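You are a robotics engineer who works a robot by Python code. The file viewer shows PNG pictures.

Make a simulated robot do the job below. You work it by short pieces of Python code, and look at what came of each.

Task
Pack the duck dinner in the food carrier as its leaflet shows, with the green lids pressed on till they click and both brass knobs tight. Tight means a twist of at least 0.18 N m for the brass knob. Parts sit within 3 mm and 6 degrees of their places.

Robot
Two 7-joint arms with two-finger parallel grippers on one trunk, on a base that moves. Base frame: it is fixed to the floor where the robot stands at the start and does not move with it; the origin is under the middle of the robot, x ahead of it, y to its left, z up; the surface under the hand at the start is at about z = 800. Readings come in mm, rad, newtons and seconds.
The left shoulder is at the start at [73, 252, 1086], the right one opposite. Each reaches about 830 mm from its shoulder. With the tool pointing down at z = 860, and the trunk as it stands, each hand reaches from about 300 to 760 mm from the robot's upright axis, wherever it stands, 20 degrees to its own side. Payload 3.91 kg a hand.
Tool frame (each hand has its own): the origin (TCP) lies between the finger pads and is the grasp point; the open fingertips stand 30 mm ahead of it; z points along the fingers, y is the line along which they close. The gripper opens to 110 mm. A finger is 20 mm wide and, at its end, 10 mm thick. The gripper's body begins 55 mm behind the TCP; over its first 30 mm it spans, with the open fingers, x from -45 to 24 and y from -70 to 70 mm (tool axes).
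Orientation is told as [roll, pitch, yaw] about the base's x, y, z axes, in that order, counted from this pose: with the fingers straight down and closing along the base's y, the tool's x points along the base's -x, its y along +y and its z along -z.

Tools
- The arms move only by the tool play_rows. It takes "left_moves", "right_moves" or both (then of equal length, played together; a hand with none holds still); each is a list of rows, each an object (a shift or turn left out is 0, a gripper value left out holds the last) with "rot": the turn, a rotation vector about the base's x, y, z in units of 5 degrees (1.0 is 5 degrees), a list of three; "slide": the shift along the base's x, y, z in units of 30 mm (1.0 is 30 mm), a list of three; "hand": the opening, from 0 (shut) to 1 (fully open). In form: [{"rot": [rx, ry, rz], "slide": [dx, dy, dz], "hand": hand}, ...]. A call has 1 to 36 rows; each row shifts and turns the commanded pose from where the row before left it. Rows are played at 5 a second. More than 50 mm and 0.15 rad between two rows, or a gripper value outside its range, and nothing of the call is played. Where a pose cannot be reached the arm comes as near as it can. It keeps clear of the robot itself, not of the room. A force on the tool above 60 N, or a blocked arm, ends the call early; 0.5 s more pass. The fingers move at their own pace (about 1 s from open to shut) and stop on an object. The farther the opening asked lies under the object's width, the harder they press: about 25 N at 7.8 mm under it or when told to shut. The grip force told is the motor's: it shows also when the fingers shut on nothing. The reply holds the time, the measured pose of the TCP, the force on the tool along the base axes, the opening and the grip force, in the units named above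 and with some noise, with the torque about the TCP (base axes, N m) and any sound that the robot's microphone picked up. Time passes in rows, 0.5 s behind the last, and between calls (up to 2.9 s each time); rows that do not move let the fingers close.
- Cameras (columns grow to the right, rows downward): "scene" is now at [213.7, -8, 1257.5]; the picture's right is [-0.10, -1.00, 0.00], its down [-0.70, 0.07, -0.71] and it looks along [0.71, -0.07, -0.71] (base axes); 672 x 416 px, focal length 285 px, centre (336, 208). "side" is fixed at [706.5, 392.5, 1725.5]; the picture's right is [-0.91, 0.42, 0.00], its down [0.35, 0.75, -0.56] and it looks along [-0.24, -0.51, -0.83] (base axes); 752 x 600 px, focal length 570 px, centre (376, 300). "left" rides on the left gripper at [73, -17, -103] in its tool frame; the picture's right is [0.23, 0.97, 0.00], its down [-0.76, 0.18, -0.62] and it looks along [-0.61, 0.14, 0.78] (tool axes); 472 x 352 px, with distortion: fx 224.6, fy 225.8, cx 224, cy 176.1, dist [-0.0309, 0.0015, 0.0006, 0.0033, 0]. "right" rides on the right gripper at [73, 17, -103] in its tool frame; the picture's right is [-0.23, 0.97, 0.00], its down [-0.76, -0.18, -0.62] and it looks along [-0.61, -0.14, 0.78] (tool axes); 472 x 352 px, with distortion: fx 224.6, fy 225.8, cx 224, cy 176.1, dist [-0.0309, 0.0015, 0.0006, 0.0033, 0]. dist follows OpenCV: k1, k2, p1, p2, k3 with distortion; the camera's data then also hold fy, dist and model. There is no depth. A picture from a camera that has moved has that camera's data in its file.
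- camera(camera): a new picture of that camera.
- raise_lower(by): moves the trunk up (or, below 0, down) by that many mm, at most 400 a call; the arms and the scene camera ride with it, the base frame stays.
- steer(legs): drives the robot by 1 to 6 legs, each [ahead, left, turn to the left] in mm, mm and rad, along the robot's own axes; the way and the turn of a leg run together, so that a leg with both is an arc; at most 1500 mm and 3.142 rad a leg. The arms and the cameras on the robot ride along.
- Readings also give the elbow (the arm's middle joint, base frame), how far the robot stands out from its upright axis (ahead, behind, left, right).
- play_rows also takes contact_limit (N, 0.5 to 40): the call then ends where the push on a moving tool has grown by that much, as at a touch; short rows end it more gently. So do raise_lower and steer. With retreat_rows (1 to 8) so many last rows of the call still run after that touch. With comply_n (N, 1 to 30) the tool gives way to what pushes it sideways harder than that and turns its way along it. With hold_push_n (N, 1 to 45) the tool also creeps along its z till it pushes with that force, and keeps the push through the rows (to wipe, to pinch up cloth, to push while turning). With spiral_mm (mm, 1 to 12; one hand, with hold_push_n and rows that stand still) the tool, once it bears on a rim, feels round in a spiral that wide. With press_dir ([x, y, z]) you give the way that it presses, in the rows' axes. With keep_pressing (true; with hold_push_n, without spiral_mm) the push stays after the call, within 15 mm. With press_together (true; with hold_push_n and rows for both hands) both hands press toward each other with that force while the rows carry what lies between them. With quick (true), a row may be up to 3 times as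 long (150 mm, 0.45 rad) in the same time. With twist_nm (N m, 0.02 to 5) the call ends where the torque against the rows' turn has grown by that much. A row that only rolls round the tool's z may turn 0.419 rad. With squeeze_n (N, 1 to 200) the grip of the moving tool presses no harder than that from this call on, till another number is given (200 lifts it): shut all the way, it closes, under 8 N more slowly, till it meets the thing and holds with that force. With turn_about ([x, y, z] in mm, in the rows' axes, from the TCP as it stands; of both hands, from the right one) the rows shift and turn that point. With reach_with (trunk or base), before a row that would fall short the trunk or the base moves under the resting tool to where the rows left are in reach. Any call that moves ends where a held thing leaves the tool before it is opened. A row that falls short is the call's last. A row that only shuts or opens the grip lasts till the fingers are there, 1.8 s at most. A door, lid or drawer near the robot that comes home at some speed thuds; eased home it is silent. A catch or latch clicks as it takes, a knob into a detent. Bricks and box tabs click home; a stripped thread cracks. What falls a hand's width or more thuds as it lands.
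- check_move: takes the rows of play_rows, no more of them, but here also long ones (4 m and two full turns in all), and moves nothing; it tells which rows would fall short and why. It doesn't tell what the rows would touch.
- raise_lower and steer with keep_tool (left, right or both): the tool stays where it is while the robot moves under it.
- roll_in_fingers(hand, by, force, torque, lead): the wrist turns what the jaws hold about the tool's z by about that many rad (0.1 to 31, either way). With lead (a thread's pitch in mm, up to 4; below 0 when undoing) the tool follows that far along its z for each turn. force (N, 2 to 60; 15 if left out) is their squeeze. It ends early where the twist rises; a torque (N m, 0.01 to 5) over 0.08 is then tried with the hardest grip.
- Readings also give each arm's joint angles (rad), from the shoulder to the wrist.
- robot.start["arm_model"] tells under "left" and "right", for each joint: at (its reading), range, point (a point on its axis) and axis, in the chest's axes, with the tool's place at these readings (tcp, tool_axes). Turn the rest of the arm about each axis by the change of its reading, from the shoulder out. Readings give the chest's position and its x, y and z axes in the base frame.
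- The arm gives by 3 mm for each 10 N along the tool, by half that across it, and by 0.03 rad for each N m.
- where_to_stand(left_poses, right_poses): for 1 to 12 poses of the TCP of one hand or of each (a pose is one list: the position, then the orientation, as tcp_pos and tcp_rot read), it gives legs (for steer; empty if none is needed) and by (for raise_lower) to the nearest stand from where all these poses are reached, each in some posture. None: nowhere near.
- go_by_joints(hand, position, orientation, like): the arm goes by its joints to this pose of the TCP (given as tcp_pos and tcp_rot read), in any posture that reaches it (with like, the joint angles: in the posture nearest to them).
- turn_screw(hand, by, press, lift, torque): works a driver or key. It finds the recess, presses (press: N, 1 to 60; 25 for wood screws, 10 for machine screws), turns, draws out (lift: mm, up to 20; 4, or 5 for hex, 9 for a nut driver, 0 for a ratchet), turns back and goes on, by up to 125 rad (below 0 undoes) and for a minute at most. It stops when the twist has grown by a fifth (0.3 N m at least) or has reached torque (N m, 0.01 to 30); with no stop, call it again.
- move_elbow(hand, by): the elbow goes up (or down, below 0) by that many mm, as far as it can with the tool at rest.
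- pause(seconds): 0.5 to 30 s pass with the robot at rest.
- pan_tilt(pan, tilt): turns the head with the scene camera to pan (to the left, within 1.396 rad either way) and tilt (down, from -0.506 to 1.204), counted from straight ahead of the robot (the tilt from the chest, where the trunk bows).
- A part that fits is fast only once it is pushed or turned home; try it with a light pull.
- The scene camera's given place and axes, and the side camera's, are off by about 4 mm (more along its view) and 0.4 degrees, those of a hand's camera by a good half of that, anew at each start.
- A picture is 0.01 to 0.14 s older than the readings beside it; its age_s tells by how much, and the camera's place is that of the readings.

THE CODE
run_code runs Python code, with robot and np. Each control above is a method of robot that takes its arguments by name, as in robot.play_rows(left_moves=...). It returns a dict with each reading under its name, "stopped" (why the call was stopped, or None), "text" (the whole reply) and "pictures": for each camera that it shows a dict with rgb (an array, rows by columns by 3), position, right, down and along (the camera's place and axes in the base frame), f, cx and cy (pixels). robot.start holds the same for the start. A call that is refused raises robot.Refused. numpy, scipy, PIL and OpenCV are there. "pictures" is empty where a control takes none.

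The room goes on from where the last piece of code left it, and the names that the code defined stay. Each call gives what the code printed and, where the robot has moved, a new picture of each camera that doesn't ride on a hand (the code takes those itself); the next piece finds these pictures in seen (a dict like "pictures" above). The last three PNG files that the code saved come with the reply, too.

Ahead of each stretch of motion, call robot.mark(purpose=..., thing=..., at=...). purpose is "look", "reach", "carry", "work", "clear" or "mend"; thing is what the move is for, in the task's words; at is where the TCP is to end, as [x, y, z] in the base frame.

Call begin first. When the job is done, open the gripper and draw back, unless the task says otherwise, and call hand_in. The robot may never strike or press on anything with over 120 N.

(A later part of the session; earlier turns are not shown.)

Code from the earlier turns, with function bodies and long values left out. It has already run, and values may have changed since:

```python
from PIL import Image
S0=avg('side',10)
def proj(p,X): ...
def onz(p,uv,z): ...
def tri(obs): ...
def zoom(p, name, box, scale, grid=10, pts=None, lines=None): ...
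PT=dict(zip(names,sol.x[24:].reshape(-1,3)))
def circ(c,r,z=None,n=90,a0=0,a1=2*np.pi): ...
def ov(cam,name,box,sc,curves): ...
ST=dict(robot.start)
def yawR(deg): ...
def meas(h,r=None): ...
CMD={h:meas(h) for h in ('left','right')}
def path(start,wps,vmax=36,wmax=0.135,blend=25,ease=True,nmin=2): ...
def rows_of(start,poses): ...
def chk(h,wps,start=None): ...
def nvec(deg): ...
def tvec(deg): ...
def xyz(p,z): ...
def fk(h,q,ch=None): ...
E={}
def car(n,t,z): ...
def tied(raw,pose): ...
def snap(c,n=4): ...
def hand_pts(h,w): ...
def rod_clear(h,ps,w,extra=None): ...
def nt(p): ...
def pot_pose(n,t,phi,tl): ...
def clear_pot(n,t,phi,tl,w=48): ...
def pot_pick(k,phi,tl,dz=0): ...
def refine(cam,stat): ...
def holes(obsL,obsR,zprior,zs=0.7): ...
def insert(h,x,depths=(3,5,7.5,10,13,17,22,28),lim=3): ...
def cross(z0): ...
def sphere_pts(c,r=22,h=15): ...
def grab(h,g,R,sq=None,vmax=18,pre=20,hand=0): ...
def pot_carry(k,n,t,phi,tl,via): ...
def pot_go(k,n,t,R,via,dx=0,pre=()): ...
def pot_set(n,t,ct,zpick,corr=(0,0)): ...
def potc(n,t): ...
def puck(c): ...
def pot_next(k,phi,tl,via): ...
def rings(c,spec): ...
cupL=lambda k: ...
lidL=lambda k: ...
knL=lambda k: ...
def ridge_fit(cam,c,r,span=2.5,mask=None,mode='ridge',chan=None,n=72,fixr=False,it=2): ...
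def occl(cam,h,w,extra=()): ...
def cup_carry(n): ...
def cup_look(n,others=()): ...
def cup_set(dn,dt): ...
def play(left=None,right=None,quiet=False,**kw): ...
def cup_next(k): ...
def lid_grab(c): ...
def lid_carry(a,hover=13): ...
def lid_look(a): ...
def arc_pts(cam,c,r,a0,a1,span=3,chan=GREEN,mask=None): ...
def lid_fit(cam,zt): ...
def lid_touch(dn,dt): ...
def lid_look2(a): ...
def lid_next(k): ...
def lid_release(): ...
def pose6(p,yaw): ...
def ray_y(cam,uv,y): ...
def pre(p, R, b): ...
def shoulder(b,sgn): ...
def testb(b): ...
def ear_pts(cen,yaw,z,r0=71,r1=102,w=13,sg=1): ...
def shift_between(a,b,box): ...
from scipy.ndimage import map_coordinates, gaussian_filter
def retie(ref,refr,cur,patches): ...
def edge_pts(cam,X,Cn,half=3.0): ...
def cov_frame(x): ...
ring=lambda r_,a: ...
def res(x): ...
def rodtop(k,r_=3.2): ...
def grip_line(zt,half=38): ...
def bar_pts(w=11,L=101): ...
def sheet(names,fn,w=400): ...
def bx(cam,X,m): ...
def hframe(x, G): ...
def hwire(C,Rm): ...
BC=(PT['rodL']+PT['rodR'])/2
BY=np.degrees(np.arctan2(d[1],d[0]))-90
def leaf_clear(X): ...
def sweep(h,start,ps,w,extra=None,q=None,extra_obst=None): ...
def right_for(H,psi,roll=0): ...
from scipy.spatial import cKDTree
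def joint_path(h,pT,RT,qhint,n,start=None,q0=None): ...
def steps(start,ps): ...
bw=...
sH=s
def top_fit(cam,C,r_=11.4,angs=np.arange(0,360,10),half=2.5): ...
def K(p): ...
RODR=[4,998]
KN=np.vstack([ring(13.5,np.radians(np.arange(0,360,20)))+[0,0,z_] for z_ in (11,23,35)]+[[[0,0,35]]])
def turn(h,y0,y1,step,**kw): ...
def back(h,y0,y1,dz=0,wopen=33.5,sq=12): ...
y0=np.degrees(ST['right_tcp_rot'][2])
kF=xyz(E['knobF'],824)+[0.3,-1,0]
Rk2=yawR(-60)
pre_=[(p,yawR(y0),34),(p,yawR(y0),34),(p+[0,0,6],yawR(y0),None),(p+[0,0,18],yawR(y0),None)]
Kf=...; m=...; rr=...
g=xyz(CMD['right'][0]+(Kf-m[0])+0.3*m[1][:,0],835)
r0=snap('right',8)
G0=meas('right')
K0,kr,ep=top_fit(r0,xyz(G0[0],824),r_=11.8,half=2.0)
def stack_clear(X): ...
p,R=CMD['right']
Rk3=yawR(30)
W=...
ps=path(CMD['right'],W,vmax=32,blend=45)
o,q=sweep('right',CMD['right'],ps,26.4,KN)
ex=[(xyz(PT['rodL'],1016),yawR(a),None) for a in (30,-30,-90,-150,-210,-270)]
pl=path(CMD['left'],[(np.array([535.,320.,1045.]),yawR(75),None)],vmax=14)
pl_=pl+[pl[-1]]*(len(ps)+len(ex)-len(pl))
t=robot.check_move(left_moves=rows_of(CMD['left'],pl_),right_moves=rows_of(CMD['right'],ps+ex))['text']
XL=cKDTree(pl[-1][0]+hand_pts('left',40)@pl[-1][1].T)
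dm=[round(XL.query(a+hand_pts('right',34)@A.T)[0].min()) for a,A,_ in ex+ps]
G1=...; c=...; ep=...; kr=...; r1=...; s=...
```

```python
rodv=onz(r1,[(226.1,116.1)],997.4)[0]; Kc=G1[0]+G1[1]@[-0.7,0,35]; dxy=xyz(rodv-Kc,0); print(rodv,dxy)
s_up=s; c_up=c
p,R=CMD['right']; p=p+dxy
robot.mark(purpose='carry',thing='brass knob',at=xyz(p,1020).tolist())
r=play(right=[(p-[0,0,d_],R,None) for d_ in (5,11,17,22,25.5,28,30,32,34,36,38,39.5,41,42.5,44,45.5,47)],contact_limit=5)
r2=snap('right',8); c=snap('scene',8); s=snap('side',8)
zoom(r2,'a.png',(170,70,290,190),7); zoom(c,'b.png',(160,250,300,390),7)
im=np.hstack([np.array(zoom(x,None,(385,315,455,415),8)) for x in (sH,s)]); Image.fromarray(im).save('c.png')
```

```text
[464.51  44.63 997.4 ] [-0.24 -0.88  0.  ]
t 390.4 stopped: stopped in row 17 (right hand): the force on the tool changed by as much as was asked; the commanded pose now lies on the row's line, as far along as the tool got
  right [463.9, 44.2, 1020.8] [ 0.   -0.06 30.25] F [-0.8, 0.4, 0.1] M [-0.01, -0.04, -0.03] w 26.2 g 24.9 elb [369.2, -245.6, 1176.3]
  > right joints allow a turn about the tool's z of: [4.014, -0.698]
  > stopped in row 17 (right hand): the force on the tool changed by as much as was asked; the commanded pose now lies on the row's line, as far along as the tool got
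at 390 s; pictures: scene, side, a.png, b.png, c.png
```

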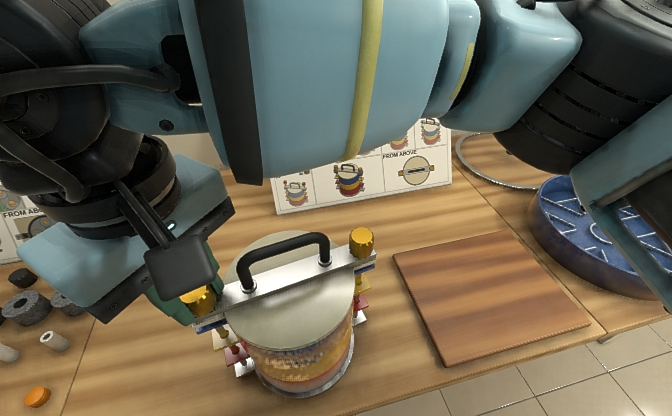

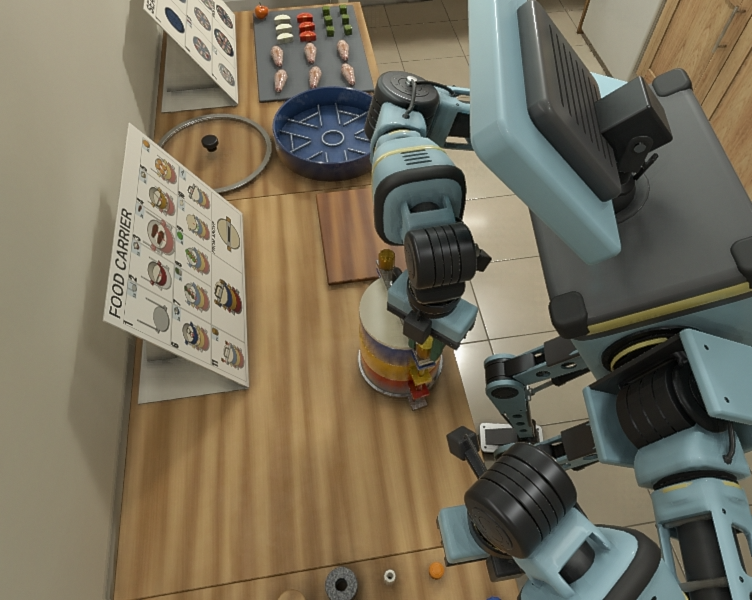

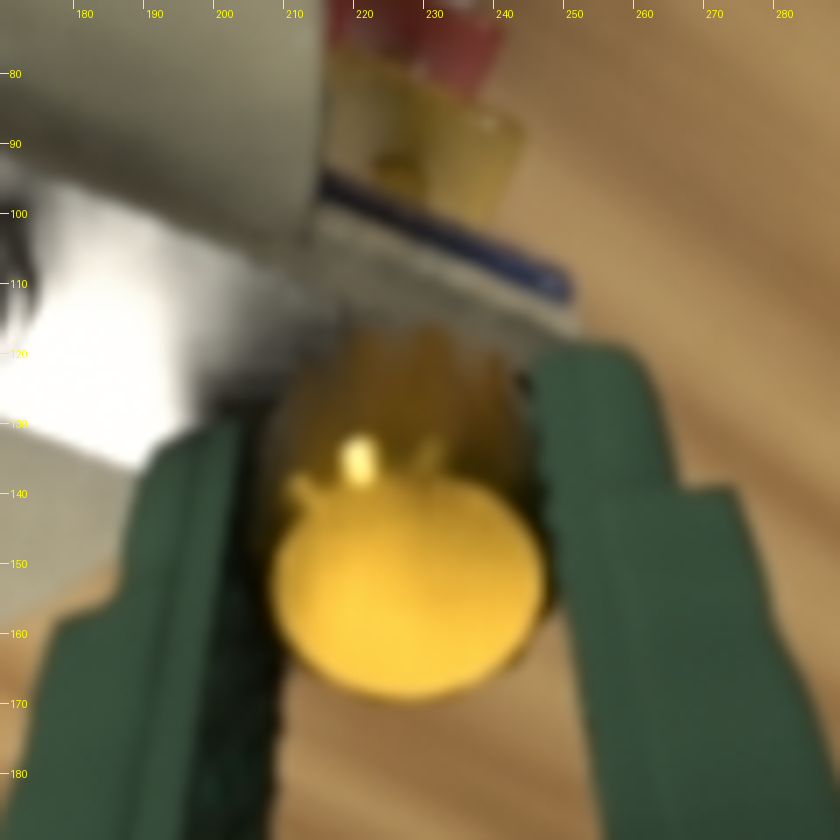

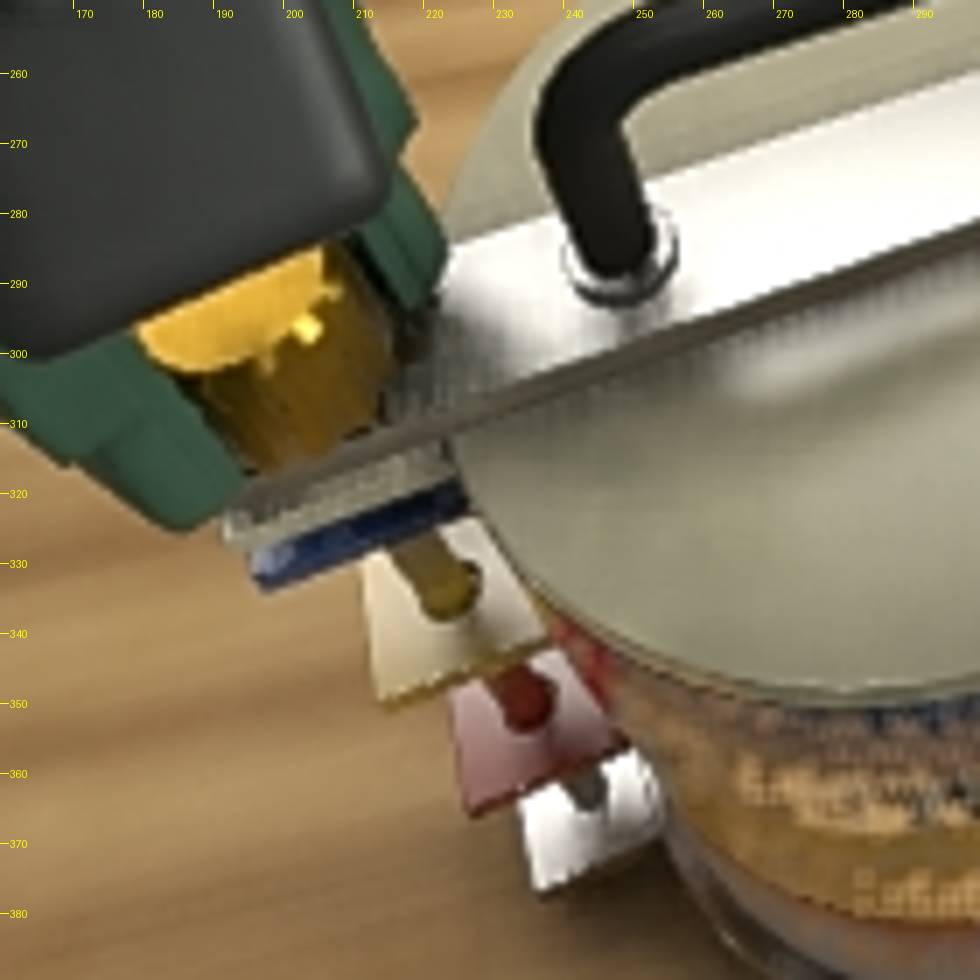

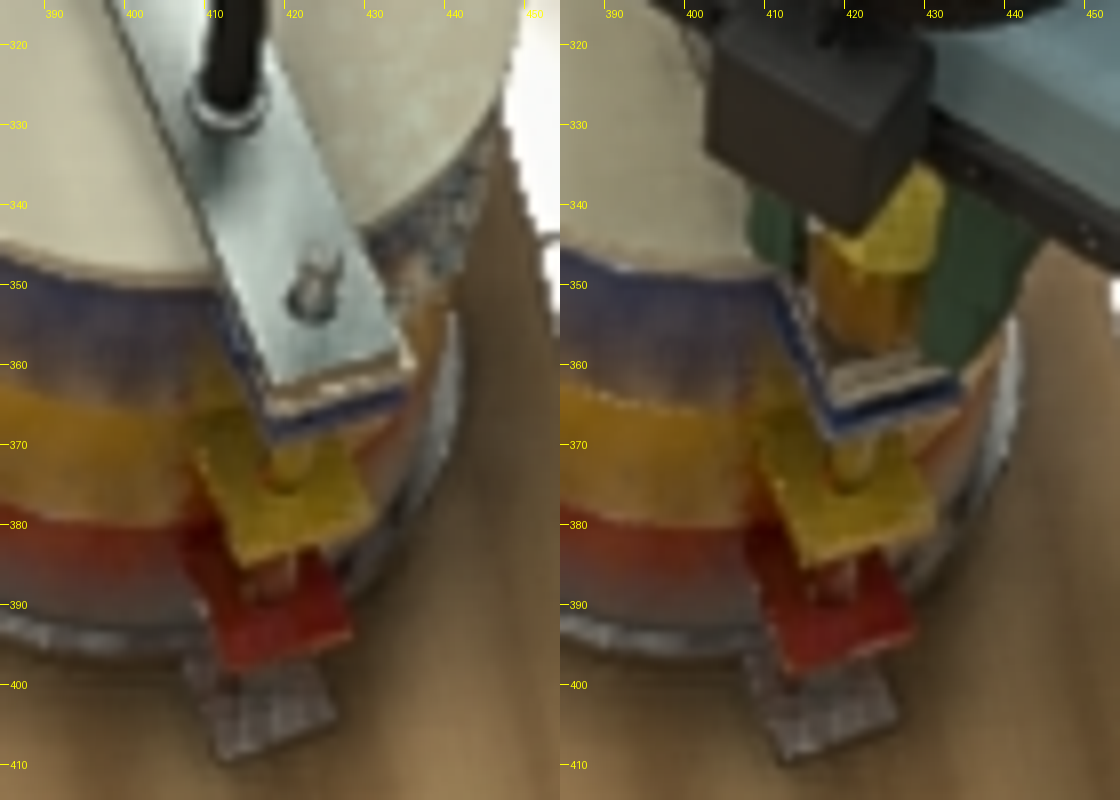

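```python
p,R=CMD['right']; print(p)
robot.mark(purpose='work',thing='brass knob',at=p.tolist())
r=turn('right',30,-190,17,hold_push_n=4,twist_nm=0.15); tot=220
print(CMD['right'][0],r['right_joint angles'])
if not r['stopped']:
    print(chk('right',[(CMD['right'][0],yawR(a)) for a in (-100,-10,60,-30,-120,-190,-230,-260)]))
c=snap('scene',8); s=snap('side',8)
im=np.hstack([np.array(zoom(x,None,(385,315,455,415),8)) for x in (sH,s)]); Image.fromarray(im).save('c.png')
```

```text
[ 464.76   45.27 1020.8 ]
t 393.6 stopped: None
  right [463.2, 45.9, 1020.0] [ -0.06  -0.11 170.17] F [-1.5, -3.1, 3.1] M [-0.04, 0.01, 0.04] w 26.2 g 24.4 elb [326.2, -223.6, 1274.2]
  > right joints allow a turn about the tool's z of: [0.698, -4.538]
[ 464.76   45.27 1020.  ] [2.756, -0.105, -1.766, 1.637, -0.927, 1.312, 1.349]
every row is in reach
at 394 s; pictures: scene, side, c.png
```

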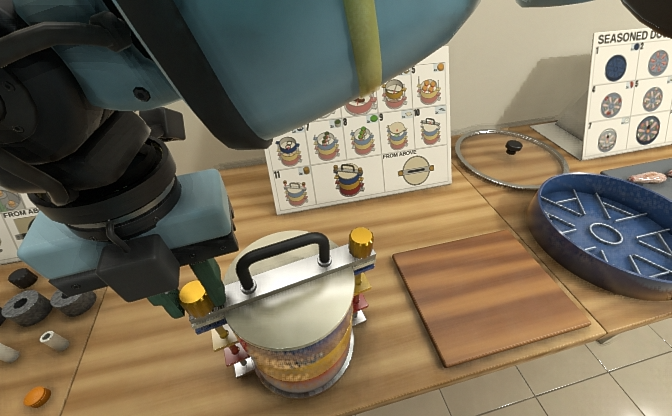

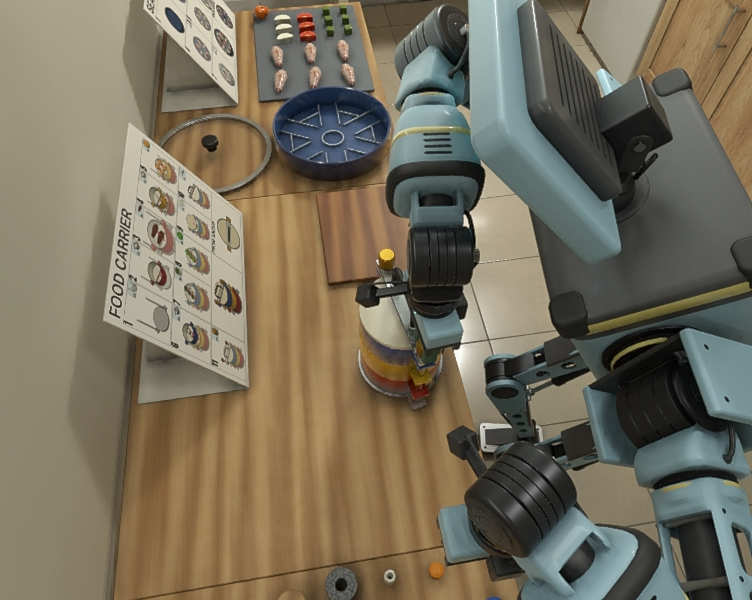

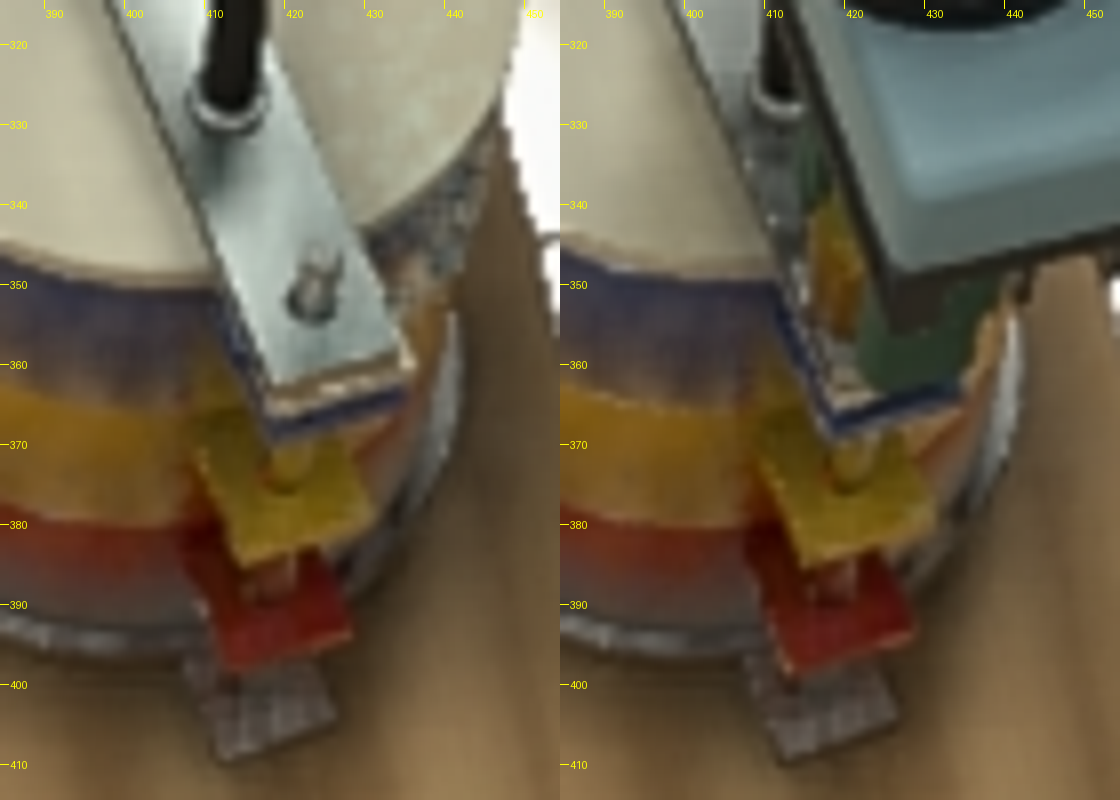

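```python
CMD['right']=(CMD['right'][0]+[-0.1,-0.25,0],CMD['right'][1]); y=-190
robot.mark(purpose='work',thing='brass knob',at=CMD['right'][0].tolist())
for k in range(3):
    r=back('right',y,55,dz=0.8,sq=16)
    if r['stopped'] or r['right_width']<24 or 'short' in r['text']: break
    r=turn('right',55,-205,16,hold_push_n=2,twist_nm=0.13); y=-205
    if r['stopped'] or 'short' in r['text']: break
    tot+=260
print(tot)
c=snap('scene',8); s=snap('side',8)
im=np.hstack([np.array(zoom(x,None,(385,315,455,415),8)) for x in (sH,s)]); Image.fromarray(im).save('c.png')
ov(c,'b.png',(170,200,400,400),5,bw)
```

```text
t 398.2 stopped: None
  right [464.9, 46.4, 1018.7] [ 0.17  0.   55.12] F [0.0, 0.2, -0.2] M [0.01, 0.06, -0.02] w 26.4 g 14.6 elb [376.0, -242.2, 1146.3]
  > left_mean force: [0.28, 0.1, 0.08]
  > right_mean force: [0.44, -0.01, 0.22]
  > right joints allow a turn about the tool's z of: [5.236, -0.175]
t 402.2 stopped: None
  right [464.0, 46.0, 1018.4] [  0.    -0.11 155.16] F [-2.2, -1.2, 0.8] M [0.03, -0.03, -0.02] w 26.4 g 14.9 elb [343.8, -232.9, 1241.5]
  > right joints allow a turn about the tool's z of: [1.396, -4.712]
t 407.0 stopped: None
  right [463.7, 44.8, 1018.4] [-0.06  0.   55.58] F [-0.9, -1.3, 0.4] M [0.02, -0.01, -0.04] w 26.1 g 14.5 elb [378.2, -242.4, 1145.1]
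  > left_mean force: [0.02, -0.15, 0.11]
  > right_mean force: [0.22, -0.1, -0.02]
  > right joints allow a turn about the tool's z of: [5.411, -0.175]
t 411.3 stopped: None
  right [463.5, 45.0, 1017.1] [ -0.11  -0.17 155.44] F [-1.3, -2.2, 0.6] M [0.01, -0.04, 0.06] w 25.9 g 13.5 elb [339.0, -235.2, 1249.6]
  > right joints allow a turn about the tool's z of: [1.396, -4.712]
t 415.9 stopped: None
  right [464.1, 46.3, 1018.3] [-0.11  0.   55.29] F [0.5, -0.4, 0.1] M [0.0, 0.03, 0.0] w 26.2 g 14.4 elb [379.0, -242.9, 1147.5]
  > left_mean force: [-0.06, 0.24, 0.26]
  > right_mean force: [0.51, -0.39, 0.1]
  > right joints allow a turn about the tool's z of: [5.236, -0.175]
t 419.0 stopped: stopped in row 11 (right hand): the torque grew by the amount asked; the commanded pose is now the measured one
  right [463.7, 45.0, 1018.3] [  0.    -0.11 -88.29] F [0.7, -0.8, 0.7] M [-0.02, 0.03, -0.09] w 26.2 g 14.4 elb [360.0, -244.4, 1191.9]
  > right joints allow a turn about the tool's z of: [3.142, -2.793]
  > stopped in row 11 (right hand): the torque grew by the amount asked; the commanded pose is now the measured one
740
at 419 s; pictures: scene, side, c.png, b.png
```

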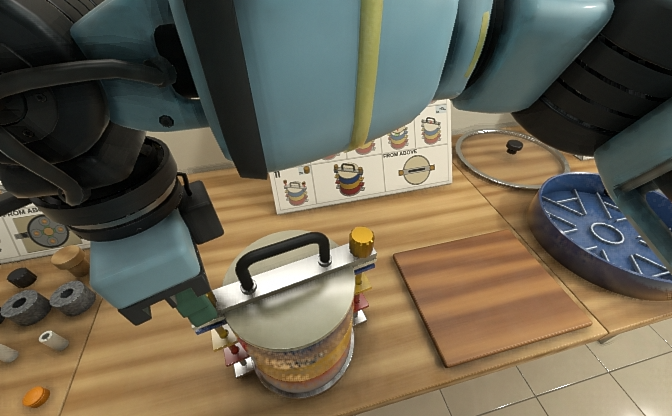

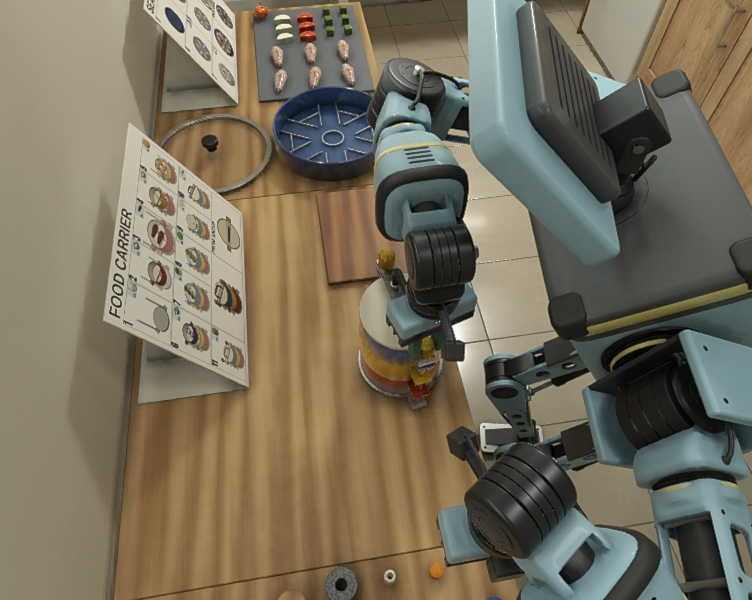

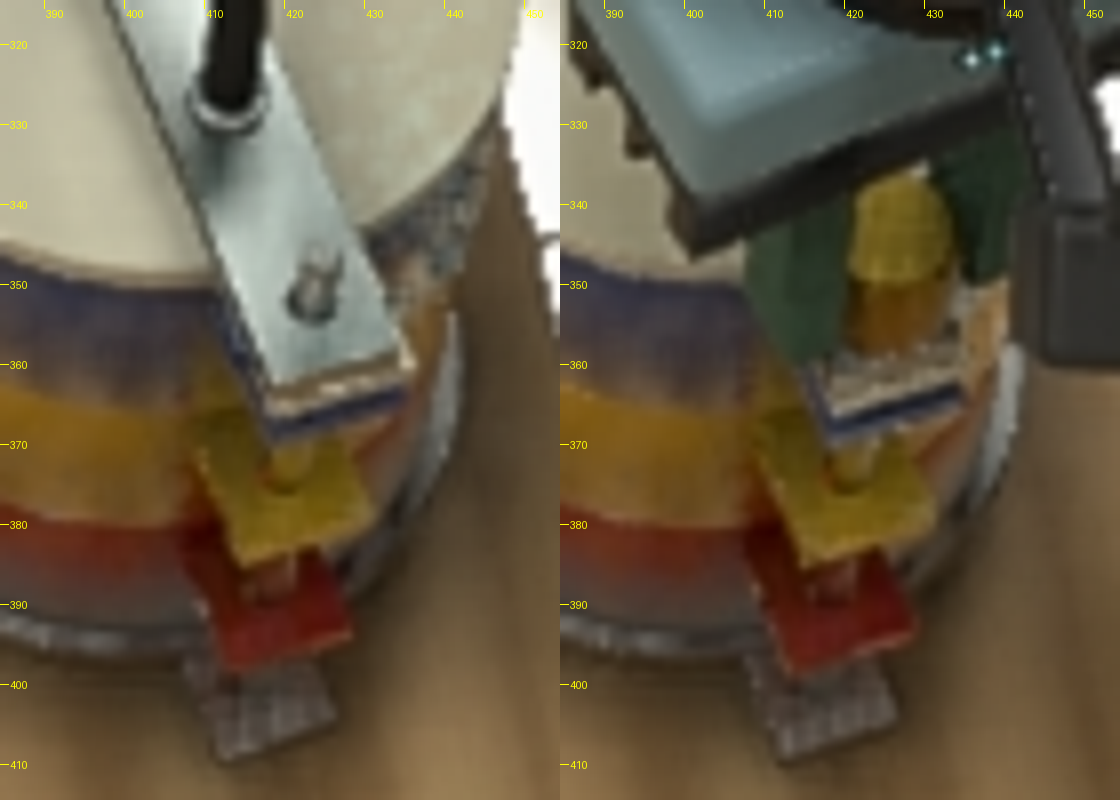

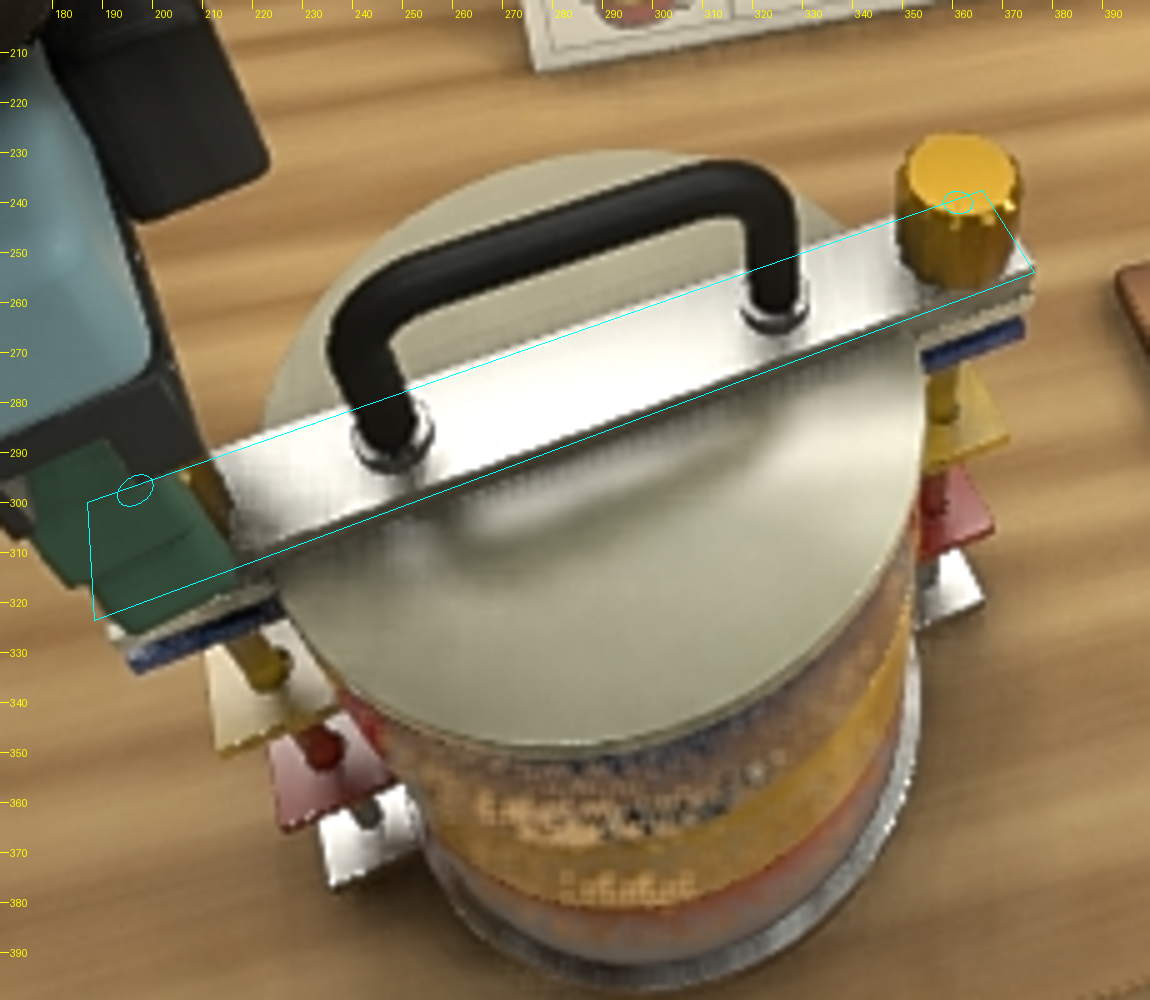

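```python
p,R=CMD['right']; y0=np.degrees(ST['right_tcp_rot'][2]); s_b=s
p=xyz(np.array([464.6,45.1,0]),p[2]) if False else p
robot.mark(purpose='work',thing='brass knob',at=p.tolist())
ps=[(p,R,0),(p,R,0)]+[(p,yawR(y0-3.4*k),None) for k in range(1,35)]
r=play(right=ps,squeeze_n=200,twist_nm=0.34)
print((np.degrees(r['right_tcp_rot'][2])-y0+180)%360-180)
s=snap('side',6); c=snap('scene',6)
for nm,b_ in (('stand ear',(408,397,430,413)),('yellow',(408,372,432,386))): print(nm,shift_between(s_b,s,b_))
im=np.hstack([np.array(zoom(x,None,(385,315,455,415),8)) for x in (sH,s)]); Image.fromarray(im).save('c.png')
ov(c,'b.png',(170,200,400,400),5,bw)
```

```text
t 421.1 stopped: stopped in row 6 (right hand): the torque grew by the amount asked; the commanded pose is now the measured one
  right [463.6, 45.0, 1018.3] [  0.06  -0.06 -97.63] F [-0.5, 0.3, 0.2] M [-0.04, -0.05, -0.02] w 25.8 g 24.3 elb [360.9, -244.9, 1194.9]
  > right joints allow a turn about the tool's z of: [3.142, -2.967]
  > stopped in row 6 (right hand): the torque grew by the amount asked; the commanded pose is now the measured one
-9.339212060632406
stand ear [0.05 0.01]
yellow [0.01 0.02]
at 421 s; pictures: scene, side, c.png, b.png
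```

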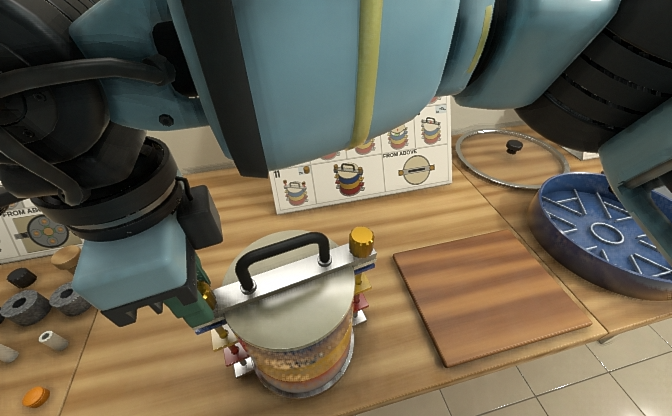

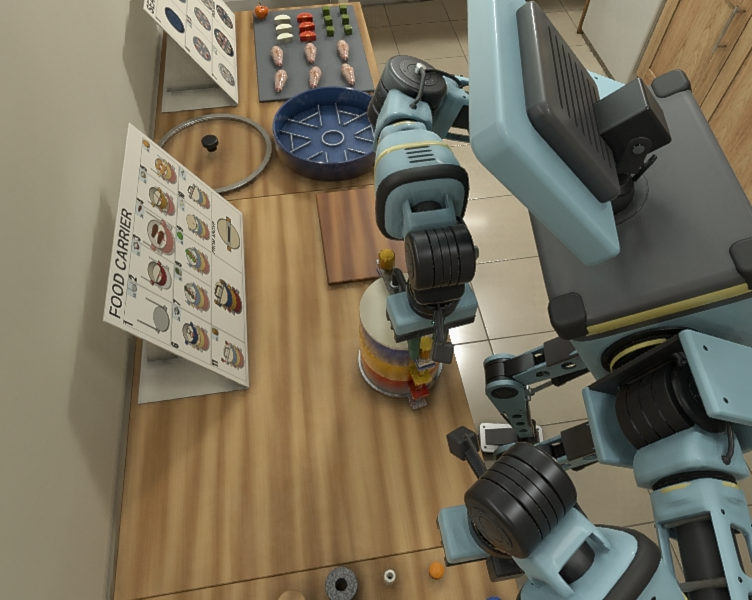

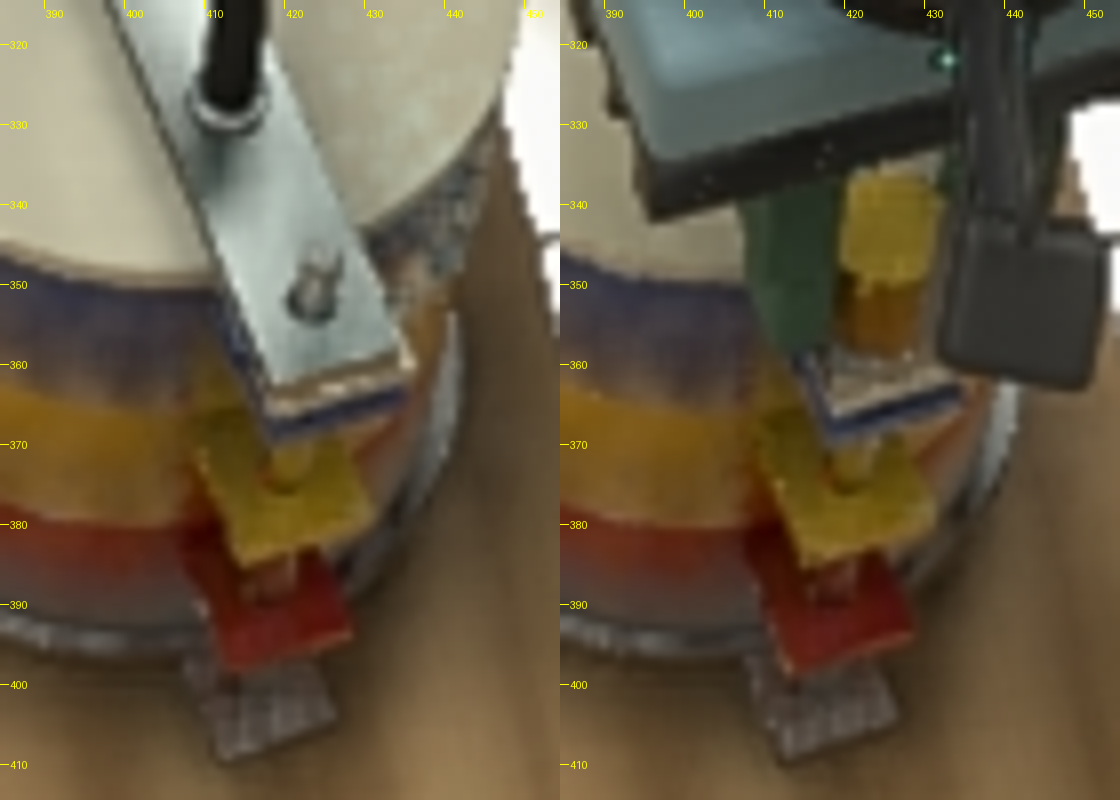

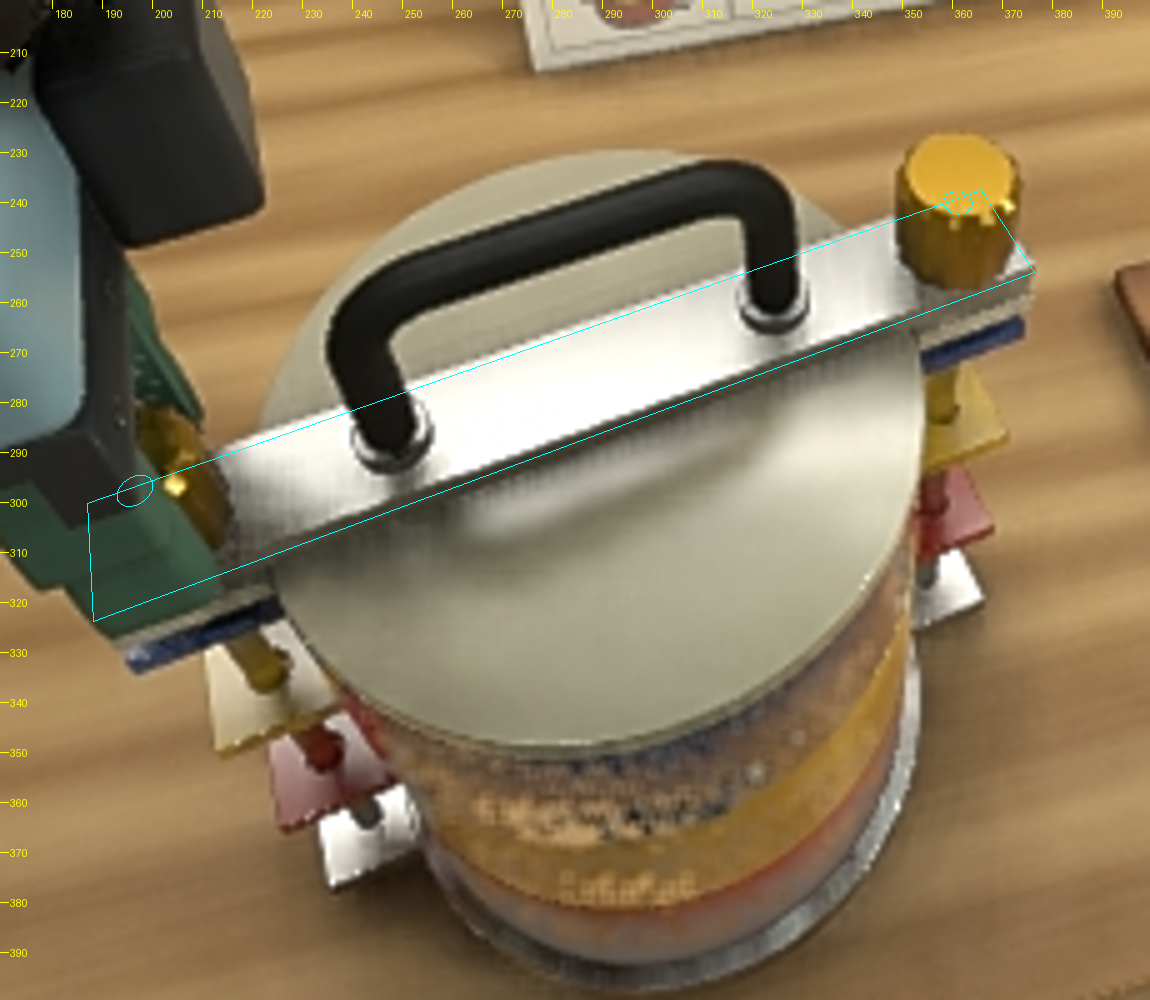

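```python
s=snap('side',16); c=snap('scene',16); rr=snap('right',8)
def vprof(cam,u0,u1,v0,v1,slope=0):
    im=cam['rgb'].astype(float); vs=np.arange(v0,v1,0.1); out=0
    for u in np.arange(u0,u1+0.1,0.5):
        out=out+np.stack([map_coordinates(im[...,k],[vs+slope*(u-u0),u+0*vs],order=3) for k in range(3)],1)
    return vs,out/len(np.arange(u0,u1+0.1,0.5))
def edge_v(cam,u0,u1,v0,v1,slope=0):
    vs,pf=vprof(cam,u0,u1,v0,v1,slope); b_=pf[:,2]-pf[:,0]; g_=np.gradient(b_); i=g_.argmax(); w=np.clip(g_[max(i-10,0):i+11],0,None); return round(float((vs[max(i-10,0):i+11]*w).sum()/w.sum()),2)
for nm,a in (('cover edge',(394,404,345,354,0.12)),('left ear end',(420,430,363.5,368.5,-0.28))):
    print(nm,[edge_v(x,*a) for x in (sH,s_up,s_b,s)])
print('px per mm',proj(s,[xyz(PT['rodL'],981),xyz(PT['rodL'],982)])@[0,1])
KR_s,kr1,ep1=top_fit(s,xyz(PT['rodR'],1005),r_=11.8,angs=np.arange(0,360,12),half=1.5); KR_c,kr2,ep2=top_fit(c,xyz(PT['rodR'],1005),r_=11.8,half=1.5)
print('right knob',tri([(s,proj(s,[KR_s])[0]),(c,proj(c,[KR_c])[0])]),kr1,kr2)
G5=meas('right'); Kt,kr,ep=top_fit(rr,G5[0]+G5[1]@[-0.3,0,13],r_=11.8,half=2.5); KL_s,kr3,ep3=top_fit(s,xyz(PT['rodL'],1005),r_=11.8,angs=np.arange(0,360,12),half=1.5)
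print('left knob',tri([(s,proj(s,[KL_s])[0]),(rr,proj(rr,[Kt])[0])]),kr,kr3,nt(KL_s))
zoom(s,'a.png',(400,325,445,375),18,grid=5,pts=ep3); zoom(rr,'b.png',(160,80,300,190),7,pts=ep)
```

```text
cover edge [349.62, 347.69, 348.81, 348.9]
left ear end [366.68, 364.72, 366.31, 366.38]
px per mm [351.98 351.65]
right knob (array([ 445.27, -126.12, 1007.97]), [[-0.1, -0.2], [-0.2, 0.3]]) 12.280495727393262 11.620978128041578
left knob (array([ 464.26,   46.71, 1010.55]), [[0.1, -0.3], [0.2, -0.6]]) 12.020738809098672 12.257131491850664 [  -2.1   85.  1005. ]
at 421 s; pictures: a.png, b.png
```

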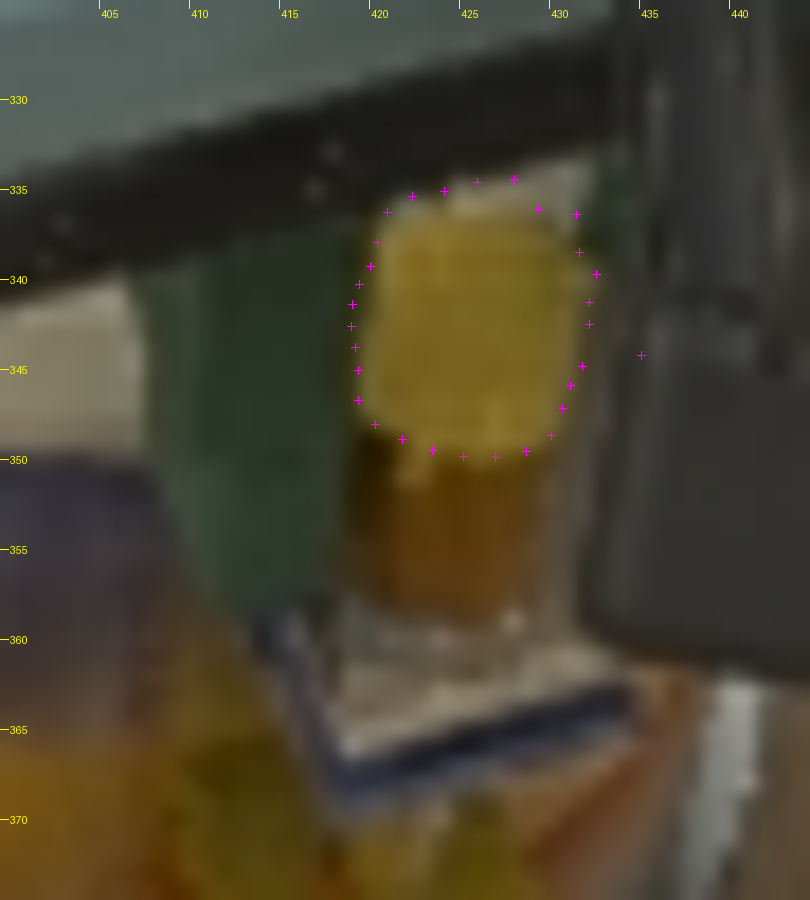

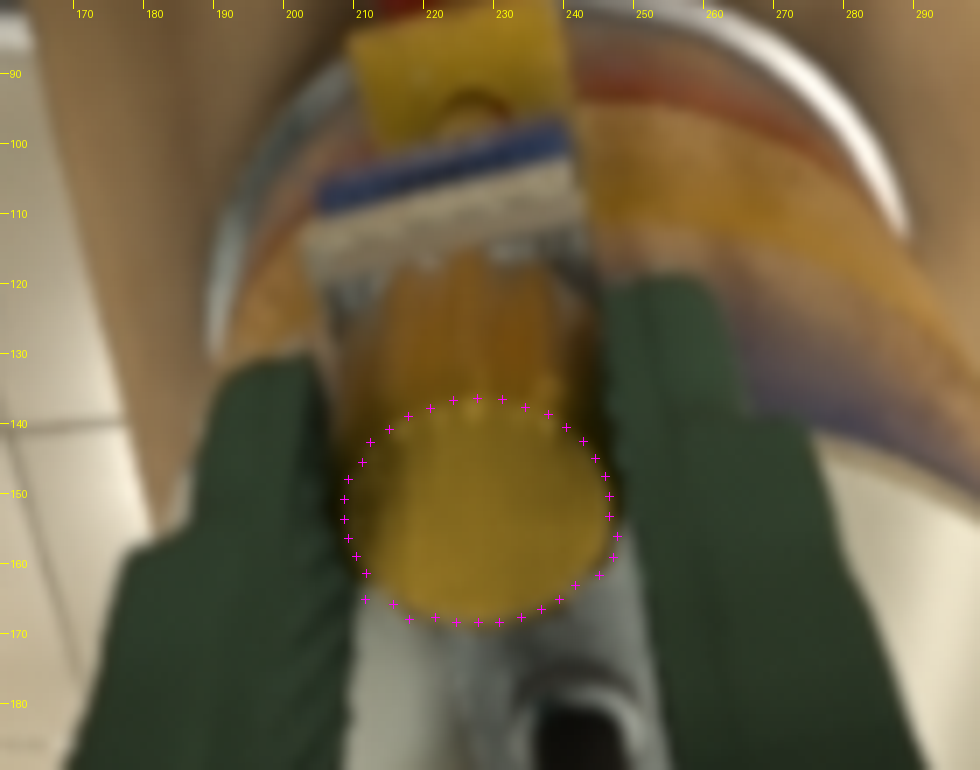

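```python
p,R=CMD['right']; y0=np.degrees(ST['right_tcp_rot'][2]); s_b=s; rr_b=rr
robot.mark(purpose='work',thing='brass knob',at=p.tolist())
r=play(right=[(p,yawR(y0-3.0*k),None) for k in range(1,35)],twist_nm=0.45)
print((np.degrees(r['right_tcp_rot'][2])-y0+180)%360-180)
s=snap('side',8); c=snap('scene',6); rr=snap('right',6)
for nm,b_ in (('stand ear',(408,397,430,413)),('yellow',(408,372,432,386))): print(nm,shift_between(s_b,s,b_))
for nm,a in (('cover edge',(394,404,345,354,0.12)),('left ear end',(420,430,363.5,368.5,-0.28))): print(nm,[edge_v(x,*a) for x in (sH,s_b,s)])
im=np.hstack([np.array(zoom(x,None,(180,90,280,190),7)) for x in (rr_b,rr)]); Image.fromarray(im).save('a.png')
im=np.hstack([np.array(zoom(x,None,(385,315,455,415),8)) for x in (sH,s)]); Image.fromarray(im).save('c.png')
```

```text
t 424.4 stopped: stopped in row 12 (right hand): the torque grew by the amount asked; the commanded pose is now the measured one
  right [463.2, 44.9, 1018.2] [  -0.06    0.11 -130.35] F [-1.2, 1.1, 0.3] M [0.02, 0.01, -0.14] w 25.7 g 23.4 elb [354.6, -245.1, 1209.8]
  > right joints allow a turn about the tool's z of: [2.618, -3.491]
  > stopped in row 12 (right hand): the torque grew by the amount asked; the commanded pose is now the measured one
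-32.71589010196999
stand ear [-0.09  0.11]
yellow [-0.03  0.09]
cover edge [349.62, 348.9, 351.38]
left ear end [366.68, 366.38, 366.39]
at 424 s; pictures: scene, side, a.png, c.png
```

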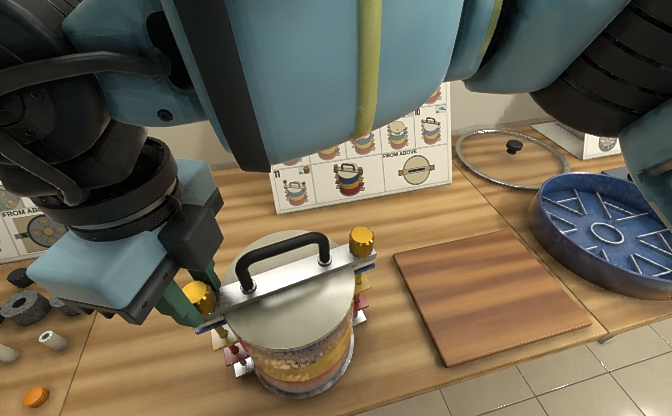

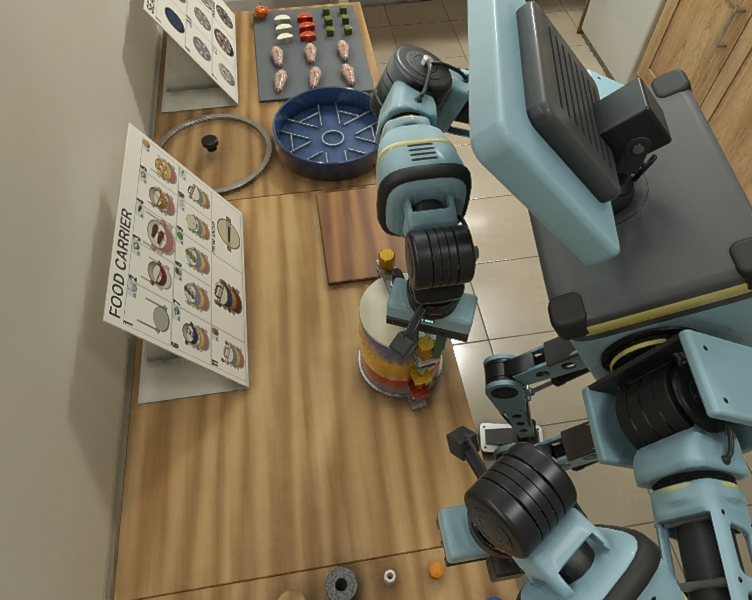

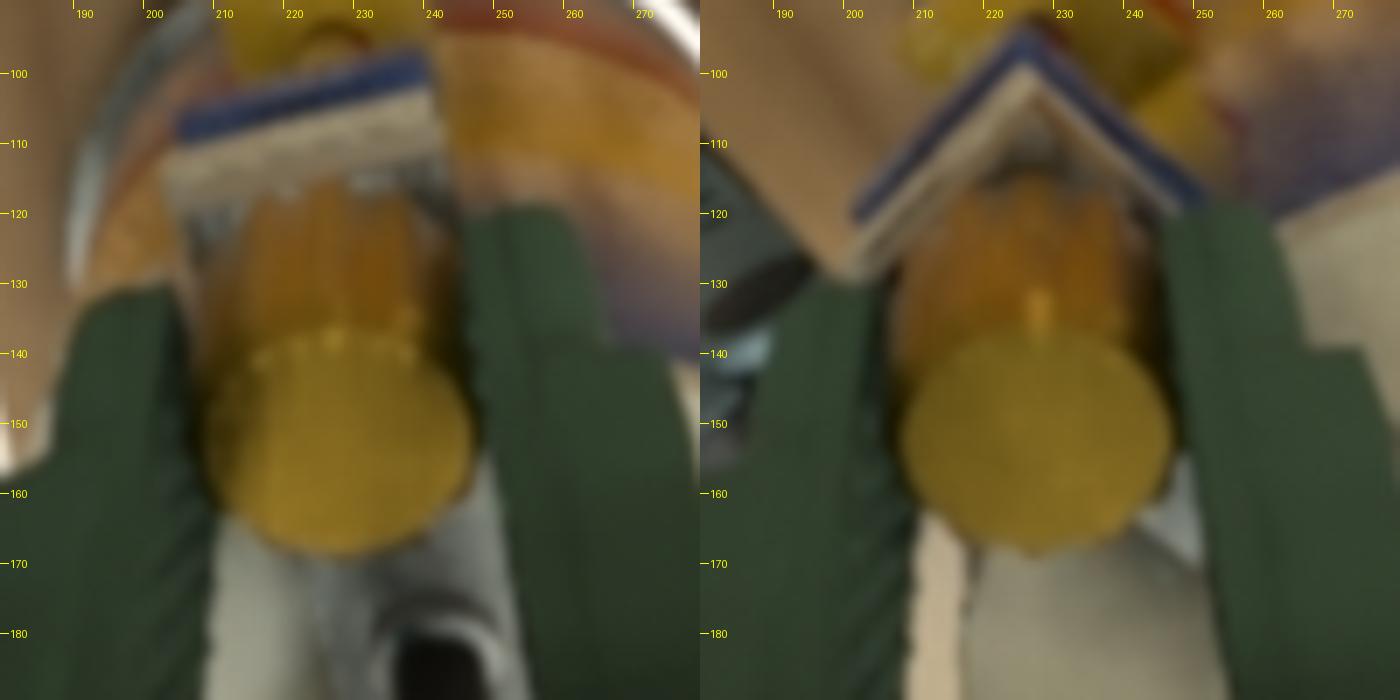

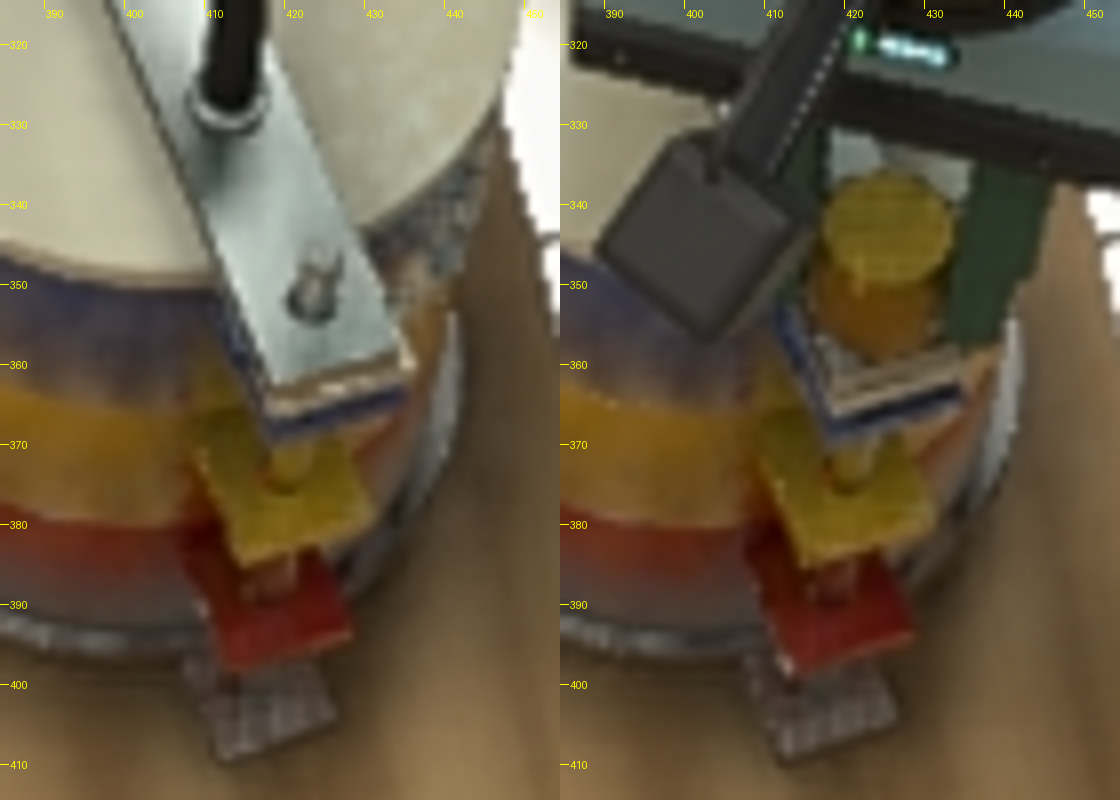

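```python
p,R=CMD['right']; y0=np.degrees(ST['right_tcp_rot'][2]); R=yawR(y0); p=xyz(np.array([464.3,45.0,0]),p[2])
pre_=[(p,R,36),(p,R,36),(p+[0,0,6],R,None),(p+[0,0,18],R,None)]
tR=np.array([445.2,-127.6,1052.])
W=[(xyz(p,1088),R,None),(xyz(tR,1088),R,None),(tR,R,None)]
ps=path((p+[0,0,18],R),W,vmax=30,blend=16,ease=False); ps=ps[:-1]+[((ps[-2][0]*0.3+ps[-1][0]*0.7),R,None),ps[-1],ps[-1]]
RODR[:]=[13.7,1008]
o,q=sweep('right',(p+[0,0,18],R),ps,36); t=chk('right',pre_+ps+[(xyz(tR,1017),R)]); print(np.round(o[:,0]),np.round(o[:,:5].min(0)),t,[nt(x[0]).tolist() for x in ps])
if t.startswith('every') and o[2:,0].min()>10 and o[:,0].min()>3:
    robot.mark(purpose='reach',thing='brass knob',at=xyz(tR,1017).tolist())
    r=play(right=pre_+ps)
    rr=snap('right',8); c=snap('scene',10); s=snap('side',8); m=meas('right')
    Kf,kr,ep=top_fit(rr,xyz(PT['rodR'],1005.5),r_=11.9,half=3.0); print(Kf,kr,(Kf-m[0])@m[1],m[0]-CMD['right'][0])
    zoom(rr,'a.png',(170,70,290,170),8,pts=ep); ov(c,'b.png',(170,200,400,400),5,bw); ov(s,'c.png',(345,235,465,415),6,bw)
```

```text
[ 7. 15. 16. 16. 16. 16. 16. 15. 19. 15. 15.] [  7. 311. 213. 139. 380.] every row is in reach [[-0.6, 85.8, 1065.3], [-0.6, 78.0, 1086.5], [-0.5, 50.4, 1088.0], [-0.5, 21.4, 1088.0], [-0.5, -7.7, 1088.0], [-0.5, -36.7, 1088.0], [-0.5, -65.8, 1088.0], [-0.5, -86.6, 1079.8], [-0.5, -87.5, 1060.3], [-0.5, -87.9, 1052.0], [-0.5, -87.9, 1052.0]]
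t 427.7 stopped: None
  right [445.1, -127.2, 1052.4] [  -0.06    0.06 -129.83] F [0.1, 0.1, 0.0] M [-0.02, 0.01, 0.01] w 35.8 g 0.0 elb [283.1, -387.6, 1198.7]
  > right joints allow a turn about the tool's z of: [2.967, -3.316]
[ 445.25 -126.83 1005.5 ] 13.74654315864853 [ 0.33 -0.08 46.9 ] [-0.1  0.4  0.4]
at 428 s; pictures: scene, side, a.png, b.png, c.png
```

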